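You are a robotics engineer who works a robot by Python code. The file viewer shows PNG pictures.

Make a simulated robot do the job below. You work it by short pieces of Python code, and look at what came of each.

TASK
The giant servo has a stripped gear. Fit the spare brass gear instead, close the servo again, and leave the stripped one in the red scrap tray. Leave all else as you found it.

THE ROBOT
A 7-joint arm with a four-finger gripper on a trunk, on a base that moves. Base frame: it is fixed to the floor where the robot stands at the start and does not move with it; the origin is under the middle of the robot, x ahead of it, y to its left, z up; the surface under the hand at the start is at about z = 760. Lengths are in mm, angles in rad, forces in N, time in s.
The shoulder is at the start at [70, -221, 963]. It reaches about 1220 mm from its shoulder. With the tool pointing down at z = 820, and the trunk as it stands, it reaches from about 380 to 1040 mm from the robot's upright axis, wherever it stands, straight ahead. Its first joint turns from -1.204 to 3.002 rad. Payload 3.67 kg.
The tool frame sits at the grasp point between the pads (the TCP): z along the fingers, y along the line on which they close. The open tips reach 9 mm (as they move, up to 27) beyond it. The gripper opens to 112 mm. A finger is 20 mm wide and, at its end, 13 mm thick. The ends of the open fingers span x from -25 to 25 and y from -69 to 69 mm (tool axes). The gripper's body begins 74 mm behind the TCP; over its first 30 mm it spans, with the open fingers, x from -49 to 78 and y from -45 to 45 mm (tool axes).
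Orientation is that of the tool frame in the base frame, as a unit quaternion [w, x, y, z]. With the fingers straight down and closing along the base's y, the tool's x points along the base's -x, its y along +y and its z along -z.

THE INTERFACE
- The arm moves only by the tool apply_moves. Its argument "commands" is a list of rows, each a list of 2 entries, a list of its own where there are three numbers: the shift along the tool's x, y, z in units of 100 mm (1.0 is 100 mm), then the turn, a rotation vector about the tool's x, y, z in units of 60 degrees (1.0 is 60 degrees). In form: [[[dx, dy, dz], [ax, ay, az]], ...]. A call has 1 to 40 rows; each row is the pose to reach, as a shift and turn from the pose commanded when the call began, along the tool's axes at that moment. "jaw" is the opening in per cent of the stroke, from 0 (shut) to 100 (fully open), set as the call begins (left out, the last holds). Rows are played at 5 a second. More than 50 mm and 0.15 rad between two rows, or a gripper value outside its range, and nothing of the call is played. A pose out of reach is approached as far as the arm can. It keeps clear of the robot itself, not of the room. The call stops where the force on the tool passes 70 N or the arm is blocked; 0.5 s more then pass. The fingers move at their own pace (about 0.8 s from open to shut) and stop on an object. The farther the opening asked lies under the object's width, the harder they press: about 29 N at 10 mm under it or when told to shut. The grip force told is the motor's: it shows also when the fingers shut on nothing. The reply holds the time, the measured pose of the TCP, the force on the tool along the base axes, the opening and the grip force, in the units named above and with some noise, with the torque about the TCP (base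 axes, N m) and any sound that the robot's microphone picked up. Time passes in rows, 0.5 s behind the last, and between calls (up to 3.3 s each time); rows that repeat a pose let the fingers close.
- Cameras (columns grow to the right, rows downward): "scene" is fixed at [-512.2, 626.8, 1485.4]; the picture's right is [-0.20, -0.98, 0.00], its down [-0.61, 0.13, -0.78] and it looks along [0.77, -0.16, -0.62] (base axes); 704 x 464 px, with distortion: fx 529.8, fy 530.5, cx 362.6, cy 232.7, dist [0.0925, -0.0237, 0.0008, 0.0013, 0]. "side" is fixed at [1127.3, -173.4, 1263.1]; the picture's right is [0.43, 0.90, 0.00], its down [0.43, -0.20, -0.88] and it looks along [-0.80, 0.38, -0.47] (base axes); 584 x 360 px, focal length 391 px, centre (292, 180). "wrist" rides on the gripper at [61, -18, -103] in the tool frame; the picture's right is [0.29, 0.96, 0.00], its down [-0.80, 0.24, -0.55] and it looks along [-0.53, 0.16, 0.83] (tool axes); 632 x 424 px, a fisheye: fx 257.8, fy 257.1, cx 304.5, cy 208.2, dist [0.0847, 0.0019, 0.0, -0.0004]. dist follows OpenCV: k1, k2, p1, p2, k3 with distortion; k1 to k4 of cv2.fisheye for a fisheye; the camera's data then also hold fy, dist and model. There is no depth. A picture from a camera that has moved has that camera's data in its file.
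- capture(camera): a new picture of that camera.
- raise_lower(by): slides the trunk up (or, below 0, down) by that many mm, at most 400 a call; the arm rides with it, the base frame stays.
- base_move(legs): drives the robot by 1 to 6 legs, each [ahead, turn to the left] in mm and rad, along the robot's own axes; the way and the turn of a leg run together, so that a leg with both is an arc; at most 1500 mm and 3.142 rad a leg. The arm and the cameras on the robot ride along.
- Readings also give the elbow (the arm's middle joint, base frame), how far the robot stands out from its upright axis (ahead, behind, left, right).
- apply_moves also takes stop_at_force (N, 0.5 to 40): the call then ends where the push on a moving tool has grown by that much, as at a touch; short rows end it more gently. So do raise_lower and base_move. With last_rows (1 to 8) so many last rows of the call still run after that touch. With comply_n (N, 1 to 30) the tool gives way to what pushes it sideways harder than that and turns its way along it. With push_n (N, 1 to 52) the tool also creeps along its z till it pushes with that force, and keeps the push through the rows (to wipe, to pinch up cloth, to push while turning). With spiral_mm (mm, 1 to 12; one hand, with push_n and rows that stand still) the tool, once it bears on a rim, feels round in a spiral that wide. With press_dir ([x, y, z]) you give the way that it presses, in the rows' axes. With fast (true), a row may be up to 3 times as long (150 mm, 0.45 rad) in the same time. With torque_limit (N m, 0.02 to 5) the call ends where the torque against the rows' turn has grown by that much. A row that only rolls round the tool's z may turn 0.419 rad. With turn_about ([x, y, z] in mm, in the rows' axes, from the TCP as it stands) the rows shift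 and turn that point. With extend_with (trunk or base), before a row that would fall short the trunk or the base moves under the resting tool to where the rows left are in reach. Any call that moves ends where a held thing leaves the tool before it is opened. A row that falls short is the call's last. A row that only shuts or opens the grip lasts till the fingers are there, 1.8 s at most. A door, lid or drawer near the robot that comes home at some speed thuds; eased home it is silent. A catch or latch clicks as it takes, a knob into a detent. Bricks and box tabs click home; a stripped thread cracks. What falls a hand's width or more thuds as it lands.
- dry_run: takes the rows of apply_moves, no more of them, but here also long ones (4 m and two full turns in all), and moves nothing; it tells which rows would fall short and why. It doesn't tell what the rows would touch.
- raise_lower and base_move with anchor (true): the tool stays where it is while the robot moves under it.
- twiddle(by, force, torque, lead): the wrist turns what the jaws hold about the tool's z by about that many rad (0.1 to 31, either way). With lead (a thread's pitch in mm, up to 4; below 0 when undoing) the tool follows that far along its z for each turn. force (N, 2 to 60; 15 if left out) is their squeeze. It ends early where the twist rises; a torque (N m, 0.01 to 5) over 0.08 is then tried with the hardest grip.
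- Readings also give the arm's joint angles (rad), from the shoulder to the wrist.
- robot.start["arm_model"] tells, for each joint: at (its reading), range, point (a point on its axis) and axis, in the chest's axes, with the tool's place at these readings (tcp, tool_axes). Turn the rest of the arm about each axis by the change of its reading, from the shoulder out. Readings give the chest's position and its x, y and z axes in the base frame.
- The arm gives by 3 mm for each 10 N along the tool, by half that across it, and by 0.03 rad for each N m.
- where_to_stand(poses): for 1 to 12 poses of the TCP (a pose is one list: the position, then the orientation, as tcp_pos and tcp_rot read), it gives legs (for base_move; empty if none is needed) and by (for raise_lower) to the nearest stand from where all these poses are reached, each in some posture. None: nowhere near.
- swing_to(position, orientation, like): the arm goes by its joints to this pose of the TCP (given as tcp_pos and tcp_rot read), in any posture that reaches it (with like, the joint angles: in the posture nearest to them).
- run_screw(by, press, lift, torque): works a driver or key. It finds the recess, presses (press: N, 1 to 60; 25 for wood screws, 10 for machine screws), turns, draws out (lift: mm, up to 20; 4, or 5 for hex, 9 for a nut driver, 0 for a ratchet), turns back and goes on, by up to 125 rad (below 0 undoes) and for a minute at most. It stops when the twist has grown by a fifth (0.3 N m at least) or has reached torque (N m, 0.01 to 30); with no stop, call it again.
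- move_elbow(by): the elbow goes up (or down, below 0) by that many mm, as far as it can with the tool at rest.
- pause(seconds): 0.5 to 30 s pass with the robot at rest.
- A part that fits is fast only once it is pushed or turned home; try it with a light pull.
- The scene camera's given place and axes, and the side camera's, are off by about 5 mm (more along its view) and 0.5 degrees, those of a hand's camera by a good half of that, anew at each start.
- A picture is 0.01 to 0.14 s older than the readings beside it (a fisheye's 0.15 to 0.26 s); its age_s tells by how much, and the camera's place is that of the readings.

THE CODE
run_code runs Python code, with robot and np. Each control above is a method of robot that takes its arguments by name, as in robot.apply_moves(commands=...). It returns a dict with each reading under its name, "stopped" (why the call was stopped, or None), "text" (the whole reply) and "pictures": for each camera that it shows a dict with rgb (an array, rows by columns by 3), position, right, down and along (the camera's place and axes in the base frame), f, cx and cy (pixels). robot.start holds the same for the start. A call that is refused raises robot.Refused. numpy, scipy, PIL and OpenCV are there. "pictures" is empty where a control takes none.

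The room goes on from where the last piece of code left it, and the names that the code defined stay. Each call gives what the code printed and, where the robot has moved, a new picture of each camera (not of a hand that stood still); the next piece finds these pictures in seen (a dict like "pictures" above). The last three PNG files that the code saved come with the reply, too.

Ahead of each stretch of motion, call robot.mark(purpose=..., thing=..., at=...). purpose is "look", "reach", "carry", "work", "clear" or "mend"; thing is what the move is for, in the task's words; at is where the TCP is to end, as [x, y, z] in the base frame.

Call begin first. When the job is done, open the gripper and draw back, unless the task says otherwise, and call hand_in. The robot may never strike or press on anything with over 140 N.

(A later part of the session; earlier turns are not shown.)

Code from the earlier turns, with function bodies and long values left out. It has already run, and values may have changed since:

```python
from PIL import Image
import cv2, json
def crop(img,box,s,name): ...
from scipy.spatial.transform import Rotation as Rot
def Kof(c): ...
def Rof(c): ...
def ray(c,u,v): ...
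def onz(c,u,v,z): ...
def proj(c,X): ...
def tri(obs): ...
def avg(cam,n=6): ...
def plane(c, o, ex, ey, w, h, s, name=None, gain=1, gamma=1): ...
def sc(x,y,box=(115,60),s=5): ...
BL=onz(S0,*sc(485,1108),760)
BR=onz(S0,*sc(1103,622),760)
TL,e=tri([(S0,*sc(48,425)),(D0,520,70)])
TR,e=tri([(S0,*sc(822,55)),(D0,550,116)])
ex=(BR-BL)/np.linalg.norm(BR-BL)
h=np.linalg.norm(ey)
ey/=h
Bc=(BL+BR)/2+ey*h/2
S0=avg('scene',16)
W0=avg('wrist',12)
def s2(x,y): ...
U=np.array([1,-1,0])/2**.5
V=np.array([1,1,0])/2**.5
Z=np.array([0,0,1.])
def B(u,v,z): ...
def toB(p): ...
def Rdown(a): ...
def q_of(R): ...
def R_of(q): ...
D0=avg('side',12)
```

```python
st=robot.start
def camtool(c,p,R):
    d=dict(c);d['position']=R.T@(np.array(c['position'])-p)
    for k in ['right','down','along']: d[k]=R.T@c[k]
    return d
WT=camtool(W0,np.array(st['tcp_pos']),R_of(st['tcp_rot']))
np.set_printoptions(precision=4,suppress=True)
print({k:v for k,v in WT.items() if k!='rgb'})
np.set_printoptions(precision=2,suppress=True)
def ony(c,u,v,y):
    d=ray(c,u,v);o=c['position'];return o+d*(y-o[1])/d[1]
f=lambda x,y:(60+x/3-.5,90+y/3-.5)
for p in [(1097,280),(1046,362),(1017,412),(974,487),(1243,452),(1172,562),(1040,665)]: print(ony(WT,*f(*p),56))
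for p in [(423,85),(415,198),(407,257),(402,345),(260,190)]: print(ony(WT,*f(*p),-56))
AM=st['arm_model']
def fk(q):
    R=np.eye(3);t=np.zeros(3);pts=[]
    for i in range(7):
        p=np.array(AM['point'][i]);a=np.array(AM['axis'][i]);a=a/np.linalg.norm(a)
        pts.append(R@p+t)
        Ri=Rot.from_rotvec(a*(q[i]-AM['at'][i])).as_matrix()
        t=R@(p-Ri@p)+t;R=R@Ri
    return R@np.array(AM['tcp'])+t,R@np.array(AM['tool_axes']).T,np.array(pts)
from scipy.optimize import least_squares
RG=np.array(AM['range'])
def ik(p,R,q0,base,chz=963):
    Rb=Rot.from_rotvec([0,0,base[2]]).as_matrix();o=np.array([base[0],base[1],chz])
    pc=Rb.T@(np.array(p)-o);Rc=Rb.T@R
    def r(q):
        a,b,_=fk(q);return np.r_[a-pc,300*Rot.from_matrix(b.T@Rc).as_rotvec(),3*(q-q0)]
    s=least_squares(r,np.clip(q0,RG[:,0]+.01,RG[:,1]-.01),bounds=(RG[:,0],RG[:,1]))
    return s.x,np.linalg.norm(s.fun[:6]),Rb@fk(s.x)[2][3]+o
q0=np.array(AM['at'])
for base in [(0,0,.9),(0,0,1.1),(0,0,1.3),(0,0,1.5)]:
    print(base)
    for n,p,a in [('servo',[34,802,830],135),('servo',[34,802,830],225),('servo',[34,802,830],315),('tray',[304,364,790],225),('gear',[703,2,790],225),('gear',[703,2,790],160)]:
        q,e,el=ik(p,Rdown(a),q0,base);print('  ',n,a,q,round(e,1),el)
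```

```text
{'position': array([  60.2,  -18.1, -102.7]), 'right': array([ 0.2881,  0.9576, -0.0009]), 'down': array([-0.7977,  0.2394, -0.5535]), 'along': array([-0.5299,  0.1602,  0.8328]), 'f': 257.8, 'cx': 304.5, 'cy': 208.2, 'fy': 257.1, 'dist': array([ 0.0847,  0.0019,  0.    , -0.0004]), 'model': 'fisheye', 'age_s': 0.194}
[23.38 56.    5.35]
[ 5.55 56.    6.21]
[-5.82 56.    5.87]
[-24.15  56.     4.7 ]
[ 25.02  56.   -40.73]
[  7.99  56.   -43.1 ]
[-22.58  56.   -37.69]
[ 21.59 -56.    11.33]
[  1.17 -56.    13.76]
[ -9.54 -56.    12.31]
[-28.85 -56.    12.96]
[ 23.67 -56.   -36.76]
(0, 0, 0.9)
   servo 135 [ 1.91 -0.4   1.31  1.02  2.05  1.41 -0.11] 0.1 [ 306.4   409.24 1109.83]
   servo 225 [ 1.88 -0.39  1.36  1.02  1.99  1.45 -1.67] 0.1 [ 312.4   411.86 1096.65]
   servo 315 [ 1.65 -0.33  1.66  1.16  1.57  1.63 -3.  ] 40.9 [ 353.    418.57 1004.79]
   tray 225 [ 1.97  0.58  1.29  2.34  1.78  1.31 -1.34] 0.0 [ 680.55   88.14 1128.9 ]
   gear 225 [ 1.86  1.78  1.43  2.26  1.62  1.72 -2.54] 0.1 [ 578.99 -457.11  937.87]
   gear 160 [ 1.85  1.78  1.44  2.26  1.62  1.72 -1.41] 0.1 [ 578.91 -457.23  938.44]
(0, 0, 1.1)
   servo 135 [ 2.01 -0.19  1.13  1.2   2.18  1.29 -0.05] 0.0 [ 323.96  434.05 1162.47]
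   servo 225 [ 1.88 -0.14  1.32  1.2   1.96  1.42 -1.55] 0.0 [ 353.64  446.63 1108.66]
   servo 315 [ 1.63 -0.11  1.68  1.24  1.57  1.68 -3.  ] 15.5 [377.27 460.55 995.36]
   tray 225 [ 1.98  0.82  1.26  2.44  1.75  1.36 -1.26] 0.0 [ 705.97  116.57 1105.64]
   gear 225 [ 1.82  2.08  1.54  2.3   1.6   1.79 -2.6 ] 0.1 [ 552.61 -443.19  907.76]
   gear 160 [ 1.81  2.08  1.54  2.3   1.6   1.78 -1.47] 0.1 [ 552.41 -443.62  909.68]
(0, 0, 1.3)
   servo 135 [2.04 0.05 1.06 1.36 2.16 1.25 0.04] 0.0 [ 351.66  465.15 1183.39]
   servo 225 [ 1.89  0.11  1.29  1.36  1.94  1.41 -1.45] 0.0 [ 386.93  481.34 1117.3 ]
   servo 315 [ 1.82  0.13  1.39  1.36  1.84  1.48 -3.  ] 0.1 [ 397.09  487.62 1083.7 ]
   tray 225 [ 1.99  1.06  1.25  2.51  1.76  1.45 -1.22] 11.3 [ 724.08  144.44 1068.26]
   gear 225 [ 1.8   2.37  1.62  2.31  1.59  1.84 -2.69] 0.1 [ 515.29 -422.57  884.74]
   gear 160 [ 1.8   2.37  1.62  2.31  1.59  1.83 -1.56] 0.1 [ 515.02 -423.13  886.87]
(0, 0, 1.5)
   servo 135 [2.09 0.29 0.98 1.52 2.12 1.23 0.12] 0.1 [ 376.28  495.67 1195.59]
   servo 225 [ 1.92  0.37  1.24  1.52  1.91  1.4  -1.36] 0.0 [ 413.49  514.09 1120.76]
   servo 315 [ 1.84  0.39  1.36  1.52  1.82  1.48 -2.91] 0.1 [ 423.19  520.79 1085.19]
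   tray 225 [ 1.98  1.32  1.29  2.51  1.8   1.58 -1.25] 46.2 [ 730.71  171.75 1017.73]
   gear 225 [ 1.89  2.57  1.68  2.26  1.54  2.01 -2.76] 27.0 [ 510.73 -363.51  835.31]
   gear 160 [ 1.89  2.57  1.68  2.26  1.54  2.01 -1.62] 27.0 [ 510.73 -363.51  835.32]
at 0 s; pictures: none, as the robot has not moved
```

```python
from scipy.spatial.transform import Slerp
class St: pass
G=St();G.p=np.array(st['tcp_pos']);G.R=R_of(st['tcp_rot']);G.log=[]
def show(r):
    p=np.array(r['tcp_pos']);R=R_of(r['tcp_rot'])
    print('t',r['time_s'],'uvz',toB(p),'cmd',toB(G.p),'az',round(np.degrees(np.arctan2(R[1,0],R[0,0]))%360,2),'tilt(mrad)',toB(R[:,2])[:2]*1000,'F',toB(r['contact_force']),'M',toB(r['moment']),'open',r['opening'],'grip',r['grasp_force'],'stopped',r['stopped'])
    G.last=r;G.log.append(r)
def sync(r): G.p=np.array(r['tcp_pos']);G.R=R_of(r['tcp_rot'])
def rows_of(poses):
    return [[list(map(float,G.R.T@(p-G.p)/100)),list(map(float,Rot.from_matrix(G.R.T@R).as_rotvec()/(np.pi/3)))] for p,R in poses]
def path(wps,R1=None,step=42,rad=40,rspan=(0,1),acc=16):
    pts=[G.p]+[np.array(w,float) for w in wps];D=[pts[0]]
    for i in range(1,len(pts)-1):
        a,b,c=pts[i-1:i+2];la=np.linalg.norm(a-b);lc=np.linalg.norm(c-b)
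        rr=rad[i-1] if hasattr(rad,'__len__') else rad
        A=b+(a-b)/la*min(rr,la*.5);C=b+(c-b)/lc*min(rr,lc*.5)
        for t in np.linspace(0,1,15): D.append((1-t)**2*A+2*t*(1-t)*b+t*t*C)
    D.append(pts[-1]);D=np.array(D);s=np.r_[0,np.cumsum(np.linalg.norm(np.diff(D,axis=0),axis=1))];L=s[-1]
    R1=G.R if R1 is None else R1;rv=Rot.from_matrix(G.R.T@R1).as_rotvec()
    for n in range(1,41):
        w=np.array([min(step,acc*(i+.5),acc*(n-i-.5)) for i in range(n)])
        if w.sum()<L: continue
        f=np.cumsum(w)/w.sum();g=np.clip((f-rspan[0])/(rspan[1]-rspan[0]),0,1)
        if np.max(np.diff(np.r_[0,g]))*np.linalg.norm(rv)<.14: break
    else: raise Exception('too long')
    return [(np.array([np.interp(a*L,s,D[:,k]) for k in range(3)]),G.R@Rot.from_rotvec(rv*b).as_matrix()) for a,b in zip(f,g)]
def play(poses,**kw):
    r=robot.apply_moves(commands=rows_of(poses),**kw)
    if r['stopped'] or 'push_n' in kw or 'comply_n' in kw: sync(r);print(r['text'])
    else: G.p,G.R=poses[-1]
    show(r)
    if 'sound' in r['text'] or 'heard' in r['text']: print(r['text'])
    return r
def mark(pu,th,p): robot.mark(purpose=pu,thing=th,at=[float(x) for x in p])
SC=B(-543.5,591,0)
mark('reach','servo cover',SC+842*Z)
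r=robot.base_move(legs=[[0,1.1]]);print(r['text']);sync(r)
ps=path([B(-543.5,575,915)],Rdown(225))
print(robot.dry_run(commands=rows_of(ps))['text'])
```

```text
time_s: 3.2
tcp_pos: [-45.8, 438.0, 1000.9]
tcp_rot: [0.0, -0.526, 0.85, 0.0]
contact_force: [0.3, -1.0, 0.8]
moment: [0.0, 0.02, 0.01]
opening: 112.0
grasp_force: 0.0
joint angles: [2.187, 0.082, 1.646, 1.991, 2.183, 1.435, -1.251]
elbow: [421.6, 340.6, 1264.6]
trunk travel left (down, up): [-411.0, 429.0]
robot x, y, heading: [1.1, -0.3, 1.111]
stands out: [588.0, 280.0, 313.0, 307.0]
chest position: [0.5, 0.3, 962.9]
chest axes: [[0.4442, 0.8959, -0.0002], [-0.8959, 0.4442, 0.0005], [0.0005, -0.0001, 1.0]]
every row is in reach
at 3 s; pictures: scene, wrist, side
```

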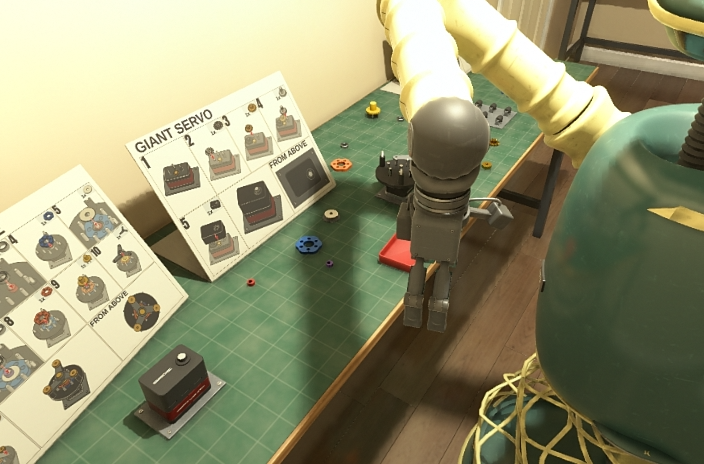

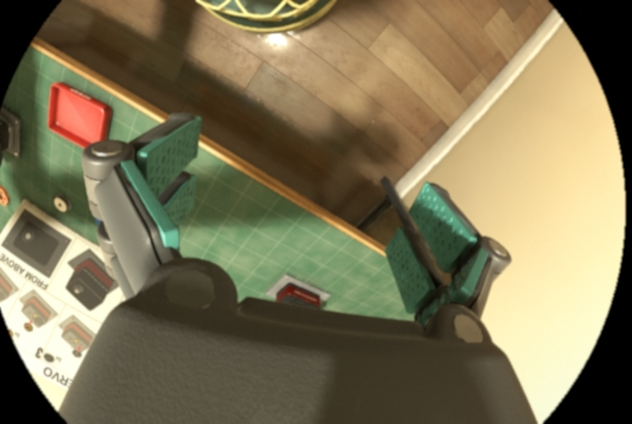

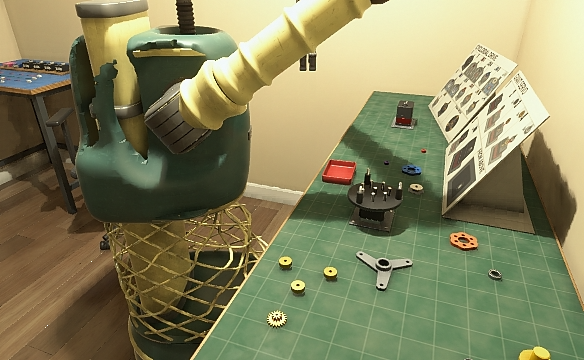

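```python
W1=seen['wrist']
r=play(path([B(-543.5,583,895)],Rdown(225)));print(r['text'])
W2=avg('wrist');S2=avg('scene')
crop(W2['rgb'],(200,130,440,330),5,'a.png')
```

```text
t 5.9 uvz [-542.78  583.36  894.4 ] cmd [-543.5  583.   895. ] az 225.18 tilt(mrad) [ 2.94 -3.37] F [0.64 0.21 0.2 ] M [0.01 0.01 0.  ] open 112.0 grip 0.1 stopped None
time_s: 5.9
tcp_pos: [28.7, 796.3, 894.4]
tcp_rot: [-0.001, -0.384, 0.923, -0.002]
contact_force: [0.6, -0.3, 0.2]
moment: [0.02, 0.0, 0.0]
opening: 112.0
grasp_force: 0.1
joint angles: [1.937, -0.131, 1.37, 1.187, 2.005, 1.492, -1.557]
elbow: [348.8, 439.1, 1140.1]
joints allow a turn about the tool's z of: [3.84, -1.396]
trunk travel left (down, up): [-411.0, 429.0]
robot x, y, heading: [1.1, -0.4, 1.111]
stands out: [780.0, 280.0, 410.0, 300.0]
chest position: [0.1, 0.6, 963.7]
chest axes: [[0.4453, 0.8954, -0.0002], [-0.8954, 0.4453, -0.0001], [0.0, 0.0002, 1.0]]
at 6 s; pictures: scene, wrist, side, a.png
```

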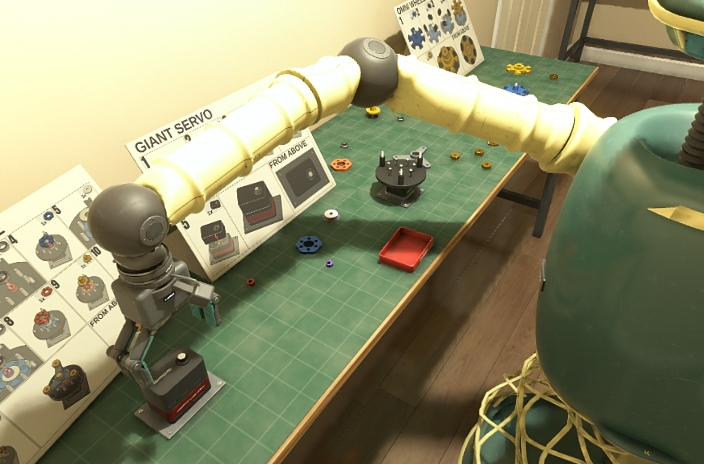

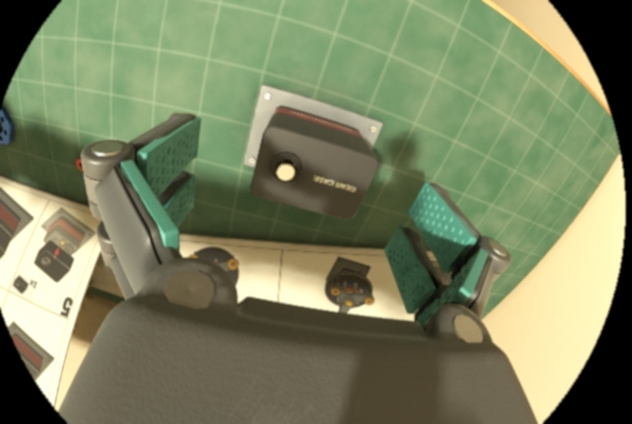

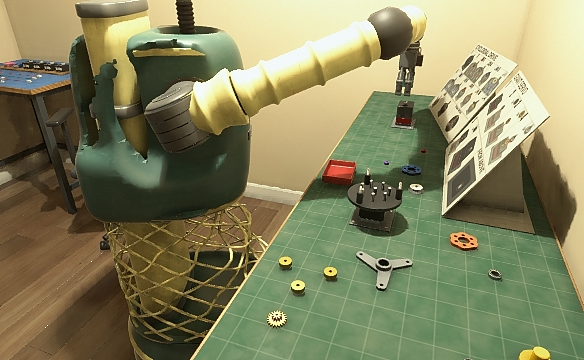

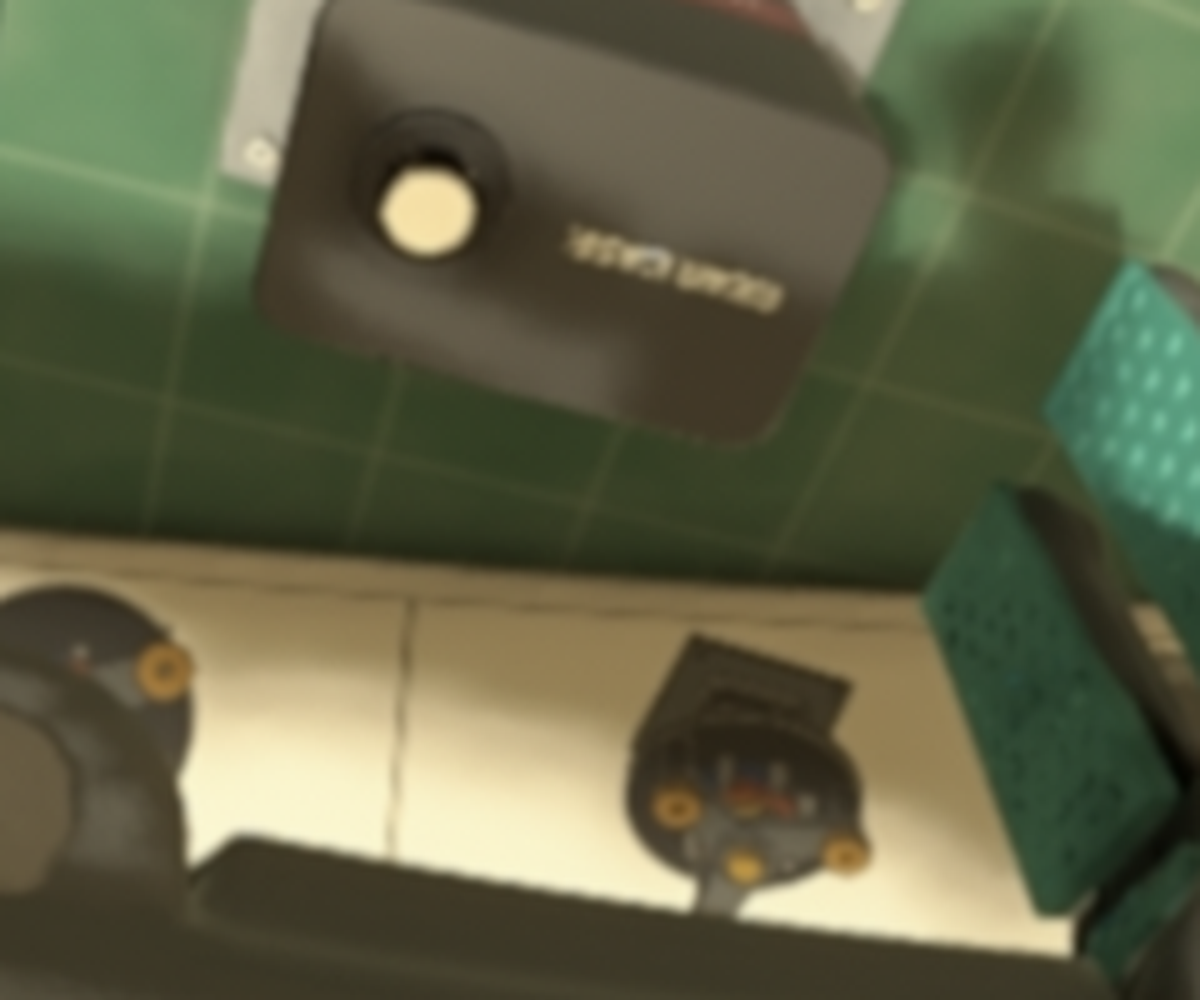

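```python
from PIL import ImageDraw
def top(c,u,v,z,w,h,s,name=None,tick=10,gain=1,gamma=1,marks=(),circles=(),grid=False):
    im=Image.fromarray(plane(c,B(u,v,z),U,V,w,h,s,None,gain,gamma));d=ImageDraw.Draw(im)
    X=lambda a:(a-u+w/2)*s;Y=lambda b:(v+h/2-b)*s
    for a in np.arange(np.ceil((u-w/2)/tick)*tick,u+w/2,tick):
        d.line([X(a),0,X(a),10],fill='cyan');d.text((X(a)+2,10),'%g'%a,fill='cyan')
        for b in np.arange(np.ceil((v-h/2)/tick)*tick,v+h/2,tick):
            if grid: d.ellipse([X(a)-1,Y(b)-1,X(a)+1,Y(b)+1],fill='cyan')
    for b in np.arange(np.ceil((v-h/2)/tick)*tick,v+h/2,tick):
        d.line([0,Y(b),10,Y(b)],fill='cyan');d.text((12,Y(b)-5),'%g'%b,fill='cyan')
    for a,b in marks:
        d.line([X(a)-6,Y(b),X(a)+6,Y(b)],fill='red');d.line([X(a),Y(b)-6,X(a),Y(b)+6],fill='red')
    for a,b,rr in circles: d.ellipse([X(a-rr),Y(b+rr),X(a+rr),Y(b-rr)],outline='red')
    if name: im.save(name)
    return im
top(W2,-543,560,760,400,400,2.5,'a.png',tick=50,grid=True)
top(W2,-543,591,835,110,90,10,'b.png',grid=True,gamma=.7)
top(S0,-543,560,760,400,400,2.5,'c.png',tick=50,grid=True)
X,e=tri([(W2,200+428/5-.5,130+211/5-.5),(S0,*s2(572,252))]);print(toB(X),e)
```

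```text
[-529.94  586.7   854.89] [4.9, 4.9]
at 6 s; pictures: a.png, b.png, c.png
```

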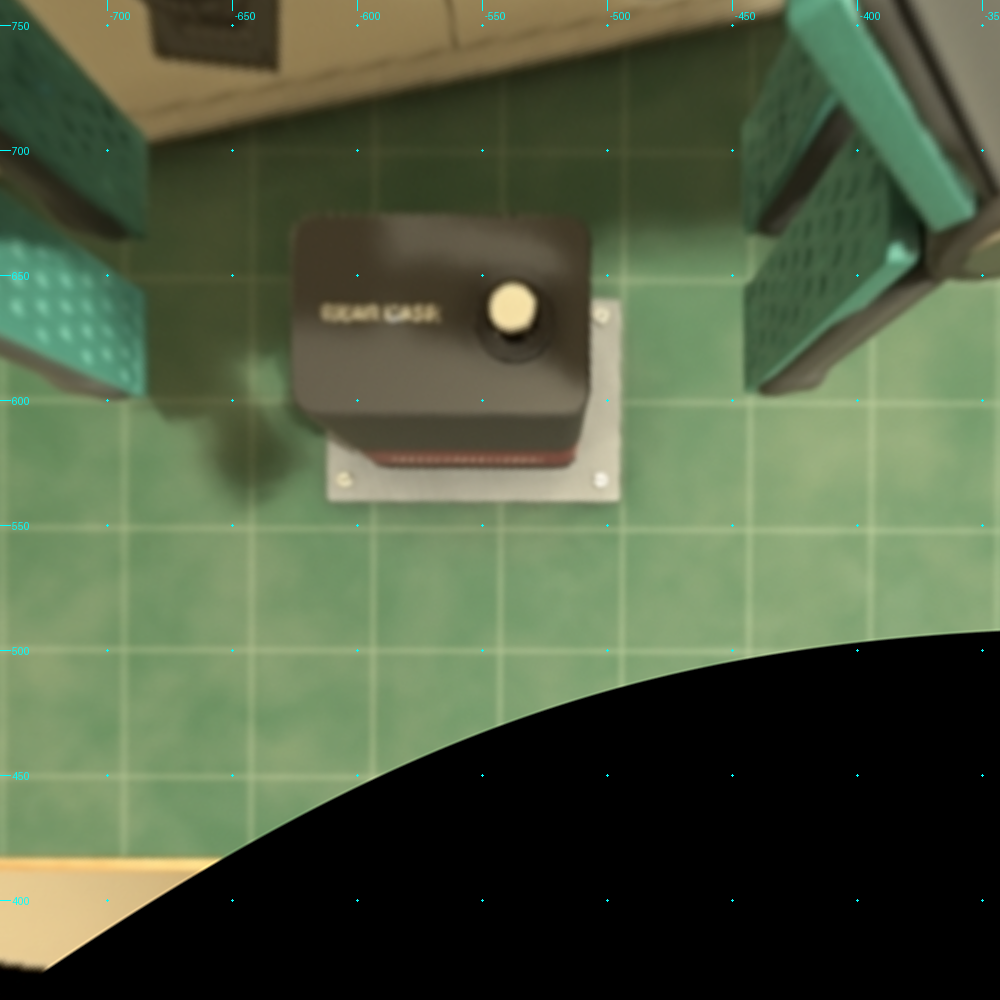

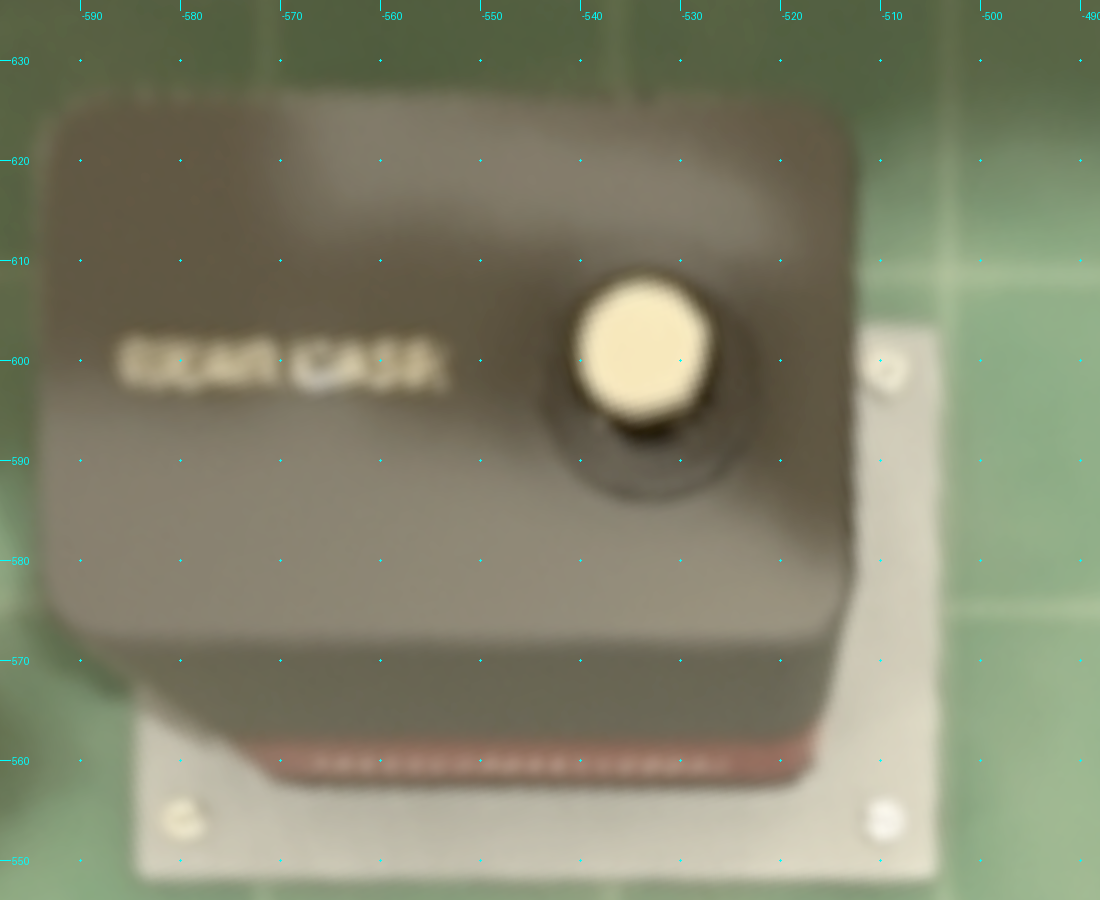

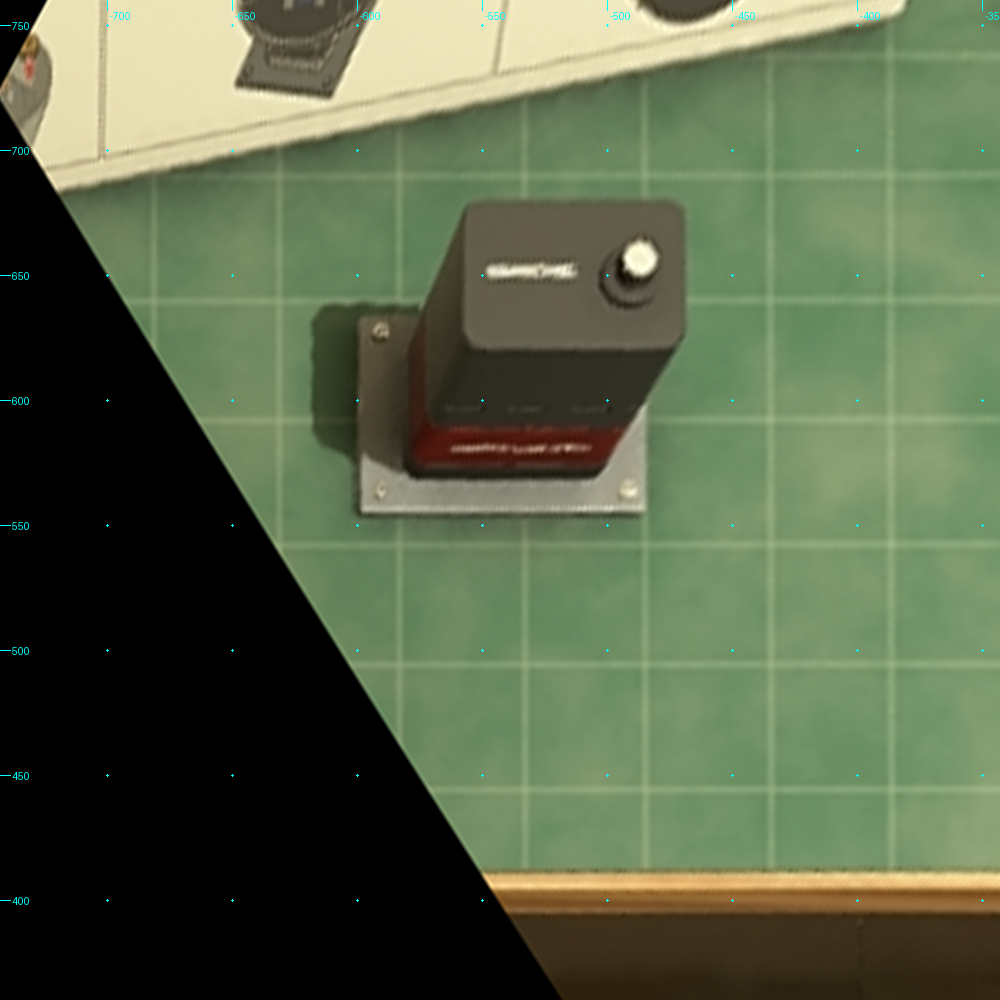

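```python
from scipy import ndimage as ndi
def corr(c,x):
    d=dict(c);R=Rof(c);u_,_,vt=np.linalg.svd(R);R=u_@vt
    d['position']=np.array(c['position'])+R@x[3:6];R2=R@Rot.from_rotvec(x[:3]).as_matrix()
    d['right'],d['down'],d['along']=R2.T;return d
def rays(c,uv):
    uv=np.array(uv,float)
    if c.get('model')=='fisheye':
        x=(uv[:,0]-c['cx'])/c['f'];y=(uv[:,1]-c['cy'])/c['fy'];rd=np.maximum(np.hypot(x,y),1e-9);k=c['dist'];t=rd.copy()
        for _ in range(8):
            t=t-(t*(1+k[0]*t**2+k[1]*t**4+k[2]*t**6+k[3]*t**8)-rd)/(1+3*k[0]*t**2+5*k[1]*t**4+7*k[2]*t**6+9*k[3]*t**8)
        d=np.c_[np.sin(t)*x/rd,np.sin(t)*y/rd,np.cos(t)]
    else:
        q=cv2.undistortPoints(uv.reshape(-1,1,2),Kof(c),np.array(c.get('dist',np.zeros(5)),float))[:,0]
        d=np.c_[q,np.ones(len(q))];d/=np.linalg.norm(d,axis=1)[:,None]
    return d@Rof(c).T
def samp(c,X):
    uv=proj(c,X.reshape(-1,3));h,w=c['rgb'].shape[:2]
    ok=(uv[:,0]>1)&(uv[:,0]<w-2)&(uv[:,1]>1)&(uv[:,1]<h-2)
    val=np.stack([ndi.map_coordinates(c['rgb'][...,k].astype(np.float32),[uv[:,1],uv[:,0]],order=1) for k in range(3)],-1)
    return val.reshape(*X.shape[:-1],3),ok.all()
def gridpts(c,u0,v0,zt=760,maxd=450,hw=9):
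    out=[];cb=toB(c['position']);t=np.arange(-hw,hw+.01,.25);s=np.linspace(-7,7,15)
    for i in range(-18,20):
        for j in range(8,17):
            for ax in (0,1):
              for off in (15,35):
                cu,cv=u0+50*i+(off if ax else 0),v0+50*j+(0 if ax else off)
                if cv<430 or np.linalg.norm(np.array([cu,cv,zt])-cb)>maxd: continue
                if (B(cu,cv,zt)-c['position'])@c['along']<20: continue
                n,a=(U,V) if ax==0 else (V,U)
                X=B(cu,cv,zt)+t[:,None,None]*n+s[None,:,None]*a
                val,ok=samp(c,X)
                if not ok: continue
                if not ((val[...,1]>val[...,0]*1.04)&(val[...,1]>val[...,2]*1.22)).all(): continue
                g=val.mean(1).mean(1);g=g-np.polyval(np.polyfit(t[np.r_[0:8,-8:0]],g[np.r_[0:8,-8:0]],1),t)
                k=g.argmax();pk=g[k]
                if pk<4 or abs(t[k])>hw-3 or -g.min()>.35*pk: continue
                m=(g>.5*pk);lab,_=ndi.label(m)
                if lab.max()>1: continue
                w=(g-.5*pk)*m;tc=(w*t).sum()/w.sum()
                out.append([*proj(c,B(cu,cv,zt)+tc*n)[0],ax,i if ax==0 else j])
    return np.array(out)
GP={}
for n,c in [('W0',W0),('W1',W1),('W2',W2)]:
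    GP[n]=(c,gridpts(c,7,-.5,maxd=520));print(n,len(GP[n][1]))
def gres(c,pts,g):
    zt,u0,v0,yaw,du,dv,sp=g
    d=rays(c,pts[:,:2]);o=c['position'];lam=(zt-o[2])/d[:,2];X=toB(o+d*lam[:,None])
    uu=X[:,0]+yaw*(X[:,1]-600);vv=X[:,1]-yaw*(X[:,0]+543)
    k=pts[:,3];r=np.where(pts[:,2]==0,uu-(u0-550+sp*(k+11)+du*(k%2-.5)),vv-(v0+600+sp*(k-12)+dv*(k%2-.5)))
    return r*c['f']/lam*np.abs(d[:,2])**.5
def calib(names):
    def res(x):
        L=[x[:3]/.005,x[3:6]/3.,[(x[12]-50)/.3]]
        for i,n in enumerate(names):
            c,p=GP[n];e=x[13+6*i:19+6*i]
            r=gres(corr(c,x[:6]+e),p,x[6:13])/.25;r=np.sign(r)*np.sqrt(2*np.log1p(r*r/2))
            L+=[r,e[:3]/.0007,e[3:]/.15]
        return np.concatenate(L)
    x0=np.r_[np.zeros(6),760,7,-.5,0,0,0,50,np.zeros(6*len(names))]
    s=least_squares(res,x0,x_scale='jac');sd=np.sqrt(np.diag(np.linalg.inv(s.jac.T@s.jac)))
    print('rot mrad',s.x[:3]*1e3,sd[:3]*1e3,'t',s.x[3:6],sd[3:6]);print('grid',s.x[6:13],s.x[9]*1e3,sd[6:13])
    for i,n in enumerate(names): print(n,np.median(np.abs(gres(corr(GP[n][0],s.x[:6]+s.x[13+6*i:19+6*i]),GP[n][1],s.x[6:13]))),s.x[13+6*i:16+6*i]*1e3,s.x[16+6*i:19+6*i])
    return s.x[:6],s.x[6:13]
HE,GR=calib(['W0','W1','W2'])
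WTc=corr(WT,HE);print(WTc['position'])
for p in [(1097,280),(1046,362),(1017,412),(974,487)]: print(ony(WTc,*f(*p),56))
for p in [(423,85),(415,198),(407,257),(402,345)]: print(ony(WTc,*f(*p),-56))
```

```text
W0 125
W1 67
W2 189
rot mrad [ 0.82  0.24 -0.41] [0.63 0.6  0.94] t [1.31 1.57 1.18] [0.72 1.75 2.52]
grid [757.34   5.28   0.14  -0.     1.13  -1.1   50.25] -3.976118277427229 [3.01 0.82 0.75 0.   0.06 0.07 0.04]
W0 0.05505463274827006 [-0.81  0.09  0.17] [ 0.02  0.09 -0.11]
W1 0.06283130059575748 [-1.22  0.46 -0.86] [ 0.04  0.13 -0.09]
W2 0.04819654902017335 [ 2.04 -0.54  0.69] [-0.06 -0.22  0.2 ]
[  58.7   -16.28 -102.58]
[22.9  56.    2.88]
[ 5.51 56.    3.71]
[-5.58 56.    3.39]
[-23.44  56.     2.24]
[ 18.33 -56.    16.9 ]
[ -3.07 -56.    19.49]
[-14.31 -56.    18.  ]
[-34.56 -56.    18.73]
at 6 s; pictures: none, as the robot has not moved
```

```python
def zoom(c,box,s,name=None,gamma=1,gain=1,pts=(),tick=10,curves=()):
    a=c['rgb'][box[1]:box[3],box[0]:box[2]]
    a=cv2.resize(a,None,fx=s,fy=s,interpolation=cv2.INTER_CUBIC)
    im=Image.fromarray((255*np.clip(gain*(a/255.),0,1)**gamma).astype(np.uint8));d=ImageDraw.Draw(im)
    X=lambda u:(u-box[0]+.5)*s;Y=lambda v:(v-box[1]+.5)*s
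    for u in range(-(-box[0]//tick)*tick,box[2],tick): d.line([X(u),0,X(u),8],fill='cyan');d.text((X(u)+2,8),str(u),fill='cyan')
    for v in range(-(-box[1]//tick)*tick,box[3],tick): d.line([0,Y(v),8,Y(v)],fill='cyan');d.text((10,Y(v)-5),str(v),fill='cyan')
    for u,v in pts: d.line([X(u)-5,Y(v),X(u)+5,Y(v)],fill='red');d.line([X(u),Y(v)-5,X(u),Y(v)+5],fill='red')
    for cv_ in curves: d.line([(X(u),Y(v)) for u,v in cv_],fill='red')
    if name: im.save(name)
    return im
FP=np.array([f(*p) for p in [(1097,280),(1046,362),(1017,412),(974,487),(423,85),(415,198),(407,257),(402,345)]])
def fmodel(y): xo,xi,zt=y;return np.array([[x,s*56,zt] for s in (1,-1) for x in (xo,xi,-xi,-xo)])
def calib(names):
    def res(x):
        L=[x[:3]/.005,x[3:6]/3.,[(x[12]-50)/.3],((proj(corr(WT,x[:6]),fmodel(x[-3:]))-FP)/.4).ravel(),[(x[-1]-8.5)/1]]
        for i,n in enumerate(names):
            c,p=GP[n];e=x[13+6*i:19+6*i]
            r=gres(corr(c,x[:6]+e),p,x[6:13])/.25;r=np.sign(r)*np.sqrt(2*np.log1p(r*r/2))
            L+=[r,e[:3]/(.003 if n in('W0','W1') else .0015),e[3:]/(1.5 if n in('W0','W1') else .2)]
        return np.concatenate(L)
    x0=np.r_[np.zeros(6),760,7,-.5,0,0,0,50,np.zeros(6*len(names)),24,6,8.5]
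    s=least_squares(res,x0,x_scale='jac');sd=np.sqrt(np.diag(np.linalg.inv(s.jac.T@s.jac)))
    print('rot mrad',s.x[:3]*1e3,sd[:3]*1e3,'t',s.x[3:6],sd[3:6]);print('grid',s.x[6:13],s.x[9]*1e3,sd[6:13]);print('pads',s.x[-3:],(proj(corr(WT,s.x[:6]),fmodel(s.x[-3:]))-FP).ravel())
    for i,n in enumerate(names): print(n,np.median(np.abs(gres(corr(GP[n][0],s.x[:6]+s.x[13+6*i:19+6*i]),GP[n][1],s.x[6:13]))),s.x[13+6*i:16+6*i]*1e3,s.x[16+6*i:19+6*i])
    return s.x[:6],s.x[6:13]
HE,GR=calib(['W0','W1','W2']);WTc=corr(WT,HE);print(WTc['position'])
zoom(W2,(130,100,230,230),8,'a.png',gamma=.7,pts=FP)
zoom(W0,(370,170,500,320),7,'b.png',gamma=.7,pts=FP)
top(corr(W2,HE),-550,598,833,110,90,10,'c.png',grid=True,gamma=.7)
L=[robot.capture(camera='wrist') for _ in range(4)]
print(L[0].keys())
for l in L: print(l['pictures']['wrist']['position'],l['pictures']['wrist']['along']*1000)
```

```text
rot mrad [ 3.16 -0.46 -0.61] [1.3  1.34 1.05] t [-0.96 -1.38 -0.45] [0.21 0.56 0.81]
grid [758.13   8.51  -2.99  -0.     1.12  -1.08  50.07] -4.330733893091413 [1.1  0.3  0.35 0.   0.06 0.07 0.1 ]
pads [24.11  5.64  8.46] [-0.18 -0.41  0.17  0.93  0.23  0.16 -0.1  -1.37  0.82  0.14 -0.76 -0.5
  0.05  0.23 -0.38  0.72]
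W0 0.04978398910369747 [-3.22  0.23  0.56] [0.32 1.32 0.76]
W1 0.061406697435007616 [-1.65  2.18 -1.35] [ 1.09  1.22 -0.58]
W2 0.04782686708052679 [1.14 0.13 1.33] [-0.01 -0.04  0.  ]
[  61.26  -19.42 -102.31]
dict_keys(['stopped', 'text', 'taken', 'pictures'])
[ -0.6 741.  997.1] [ 260.7  485.7 -834.3]
[ -0.6 741.  997.1] [ 260.7  485.7 -834.3]
[ -0.6 741.  997.1] [ 260.7  485.7 -834.3]
[ -0.6 741.  997.1] [ 260.7  485.7 -834.3]
at 6 s; pictures: a.png, b.png, c.png
```

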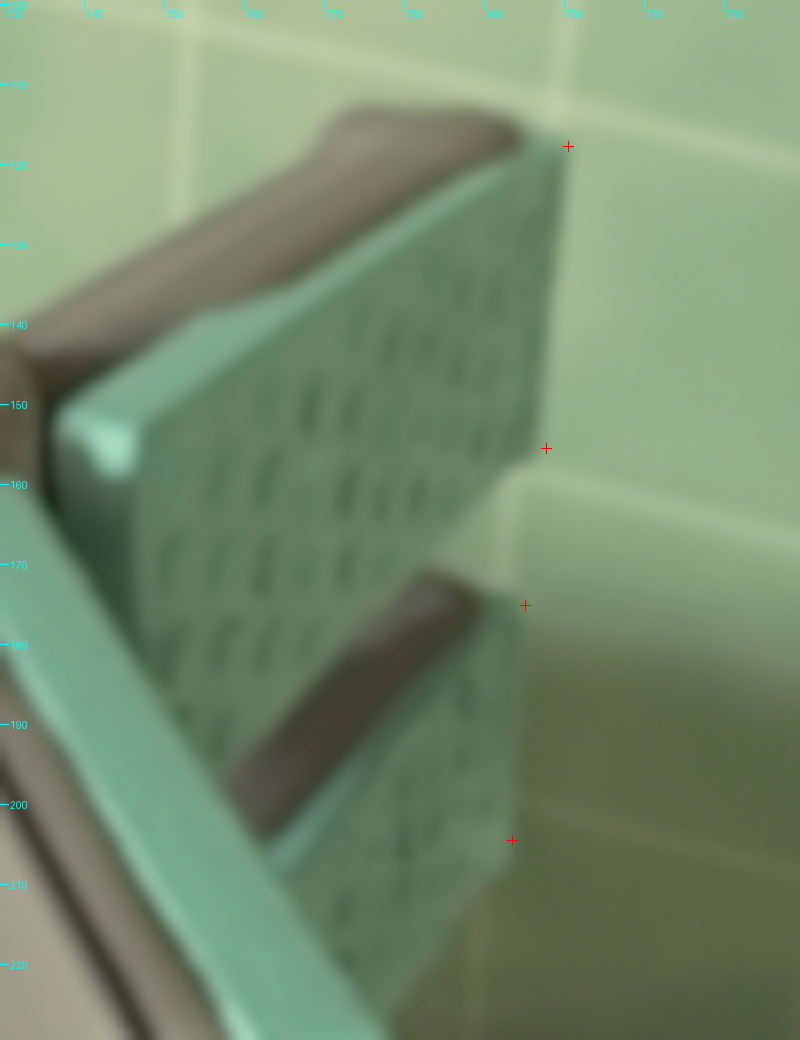

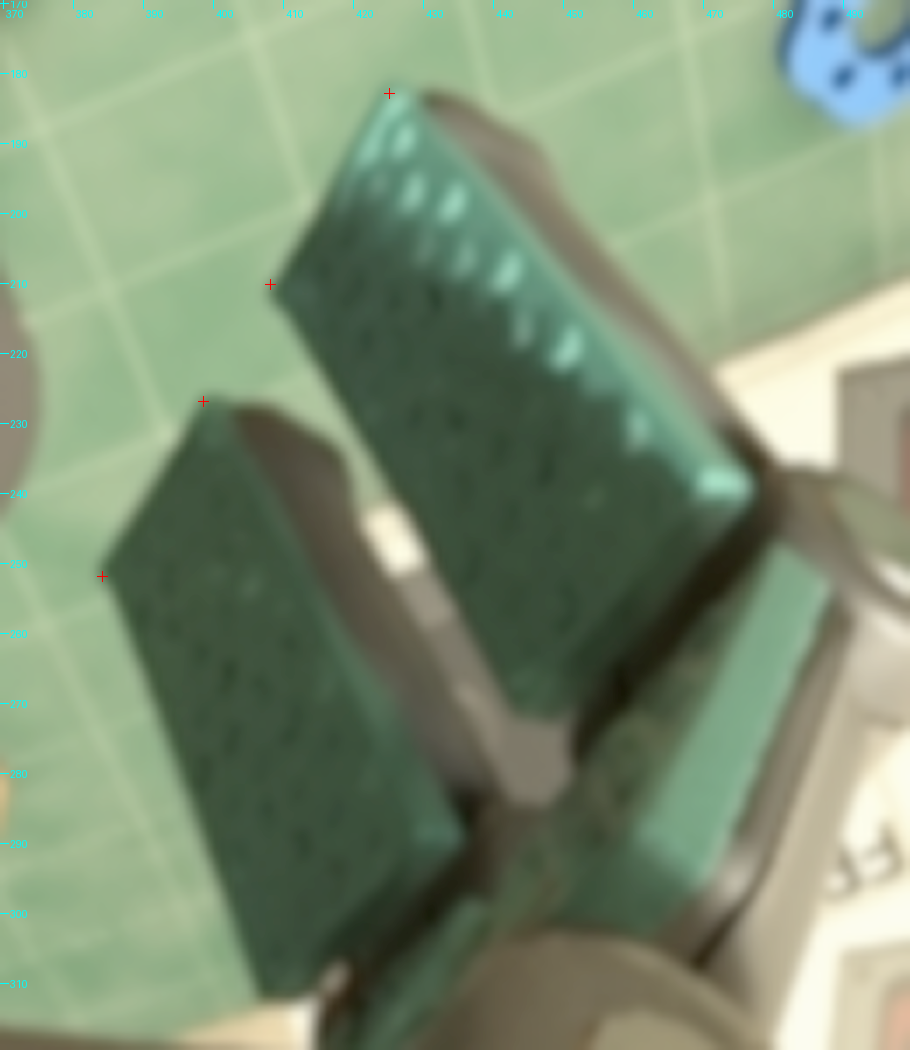

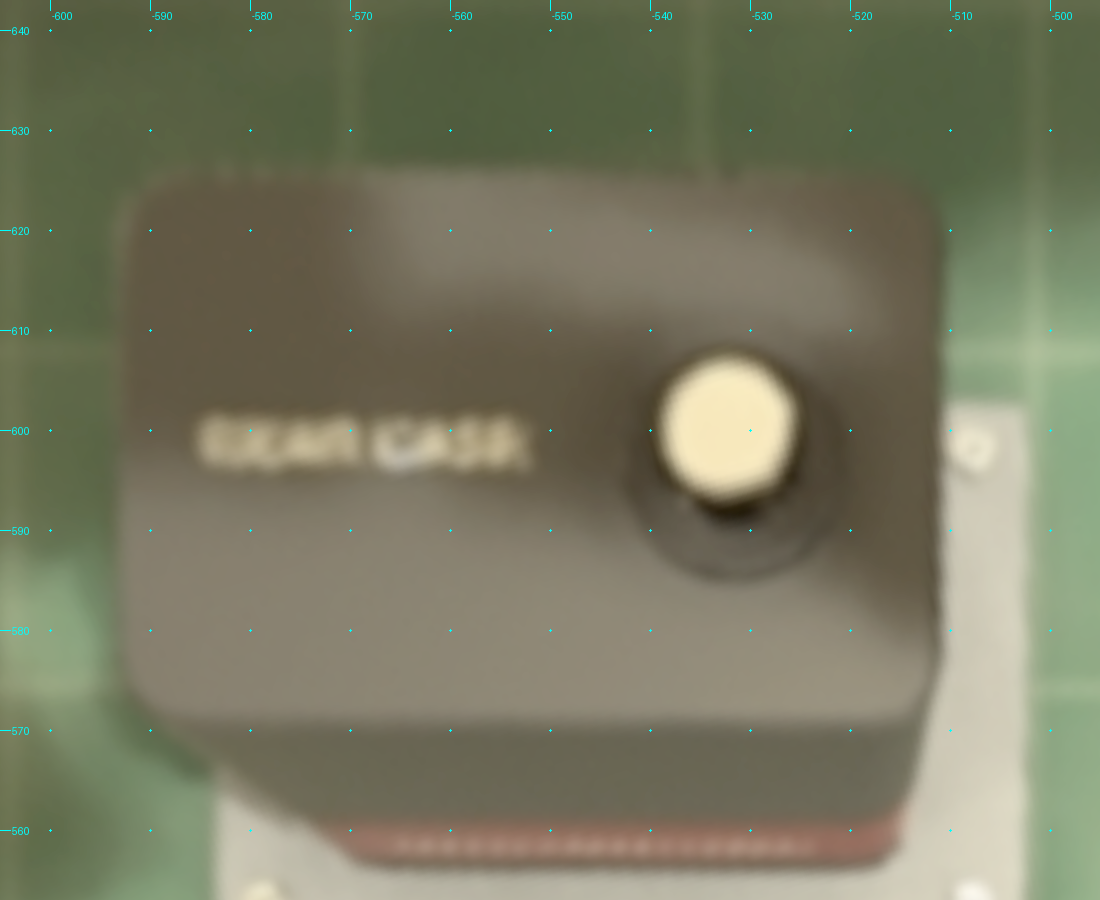

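```python
def resect(c,pts,sr=.002,stt=.3,g=None):
    g=GR if g is None else g
    def res(e):
        r=gres(corr(c,e),pts,g)/.2;r=np.sign(r)*np.sqrt(2*np.log1p(r*r/2))
        return np.r_[r,e[:3]/sr,e[3:]/stt]
    s=least_squares(lambda e:np.r_[gres(corr(c,e),pts,g)/.5,e[:3]/sr,e[3:]/stt],np.zeros(6),x_scale='jac',loss='soft_l1')
    s=least_squares(res,s.x,x_scale='jac');d=corr(c,s.x)
    print('resect n',len(pts),'mrad',s.x[:3]*1e3,'dpos',toB(d['position']-c['position']),'med',round(np.median(np.abs(gres(d,pts,g))),3))
    return d
p=gridpts(S0,15,-8,maxd=1100);Sc=resect(S0,p,.01,8)
p=gridpts(Sc,8.5,-4,758.1,maxd=1700);Sc=resect(S0,p,.01,8)
W2c=resect(corr(W2,HE),GP['W2'][1])
X,e=tri([(W2c,200+428/5-.5,130+211/5-.5),(Sc,*s2(572,252))]);print(toB(X),e)
def fix(c,ref):
    d=dict(ref);d['rgb']=c['rgb'];return d
a=top(W2c,-550,598,835,110,80,8,grid=True,gamma=.7);b=top(Sc,-550,598,835,110,80,8,grid=True,gamma=.7)
Image.fromarray(np.vstack([a,b])).save('a.png')
def front(c,u,v,z,w,h,s,name=None,gamma=.7,tick=10,gain=1):
    im=Image.fromarray(plane(c,B(u,v,z),U,Z,w,h,s,None,gain,gamma));d=ImageDraw.Draw(im)
    X=lambda a:(a-u+w/2)*s;Y=lambda b:(z+h/2-b)*s
    for a in np.arange(np.ceil((u-w/2)/tick)*tick,u+w/2,tick): d.line([X(a),0,X(a),10],fill='cyan');d.text((X(a)+2,10),'%g'%a,fill='cyan')
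    for b in np.arange(np.ceil((z-h/2)/tick)*tick,z+h/2,tick): d.line([0,Y(b),10,Y(b)],fill='cyan');d.text((12,Y(b)-5),'%g'%b,fill='cyan')
    if name: im.save(name)
    return im
front(Sc,-550,570.3,800,120,100,8,'b.png',gamma=.6)
top(D0,450,520,760,300,250,3,'c.png',tick=50,grid=True)
```

```text
resect n 188 mrad [-0.06 -0.94  7.02] dpos [-12.89  -7.75  11.49] med 0.019
resect n 474 mrad [ 0.34 -0.79  7.2 ] dpos [-13.2   -7.78  11.14] med 0.033
resect n 189 mrad [1.11 0.14 1.35] dpos [ 0.03 -0.03 -0.02] med 0.048
[-531.43  594.17  844.92] [0.0, 0.0]
at 6 s; pictures: a.png, b.png, c.png
```

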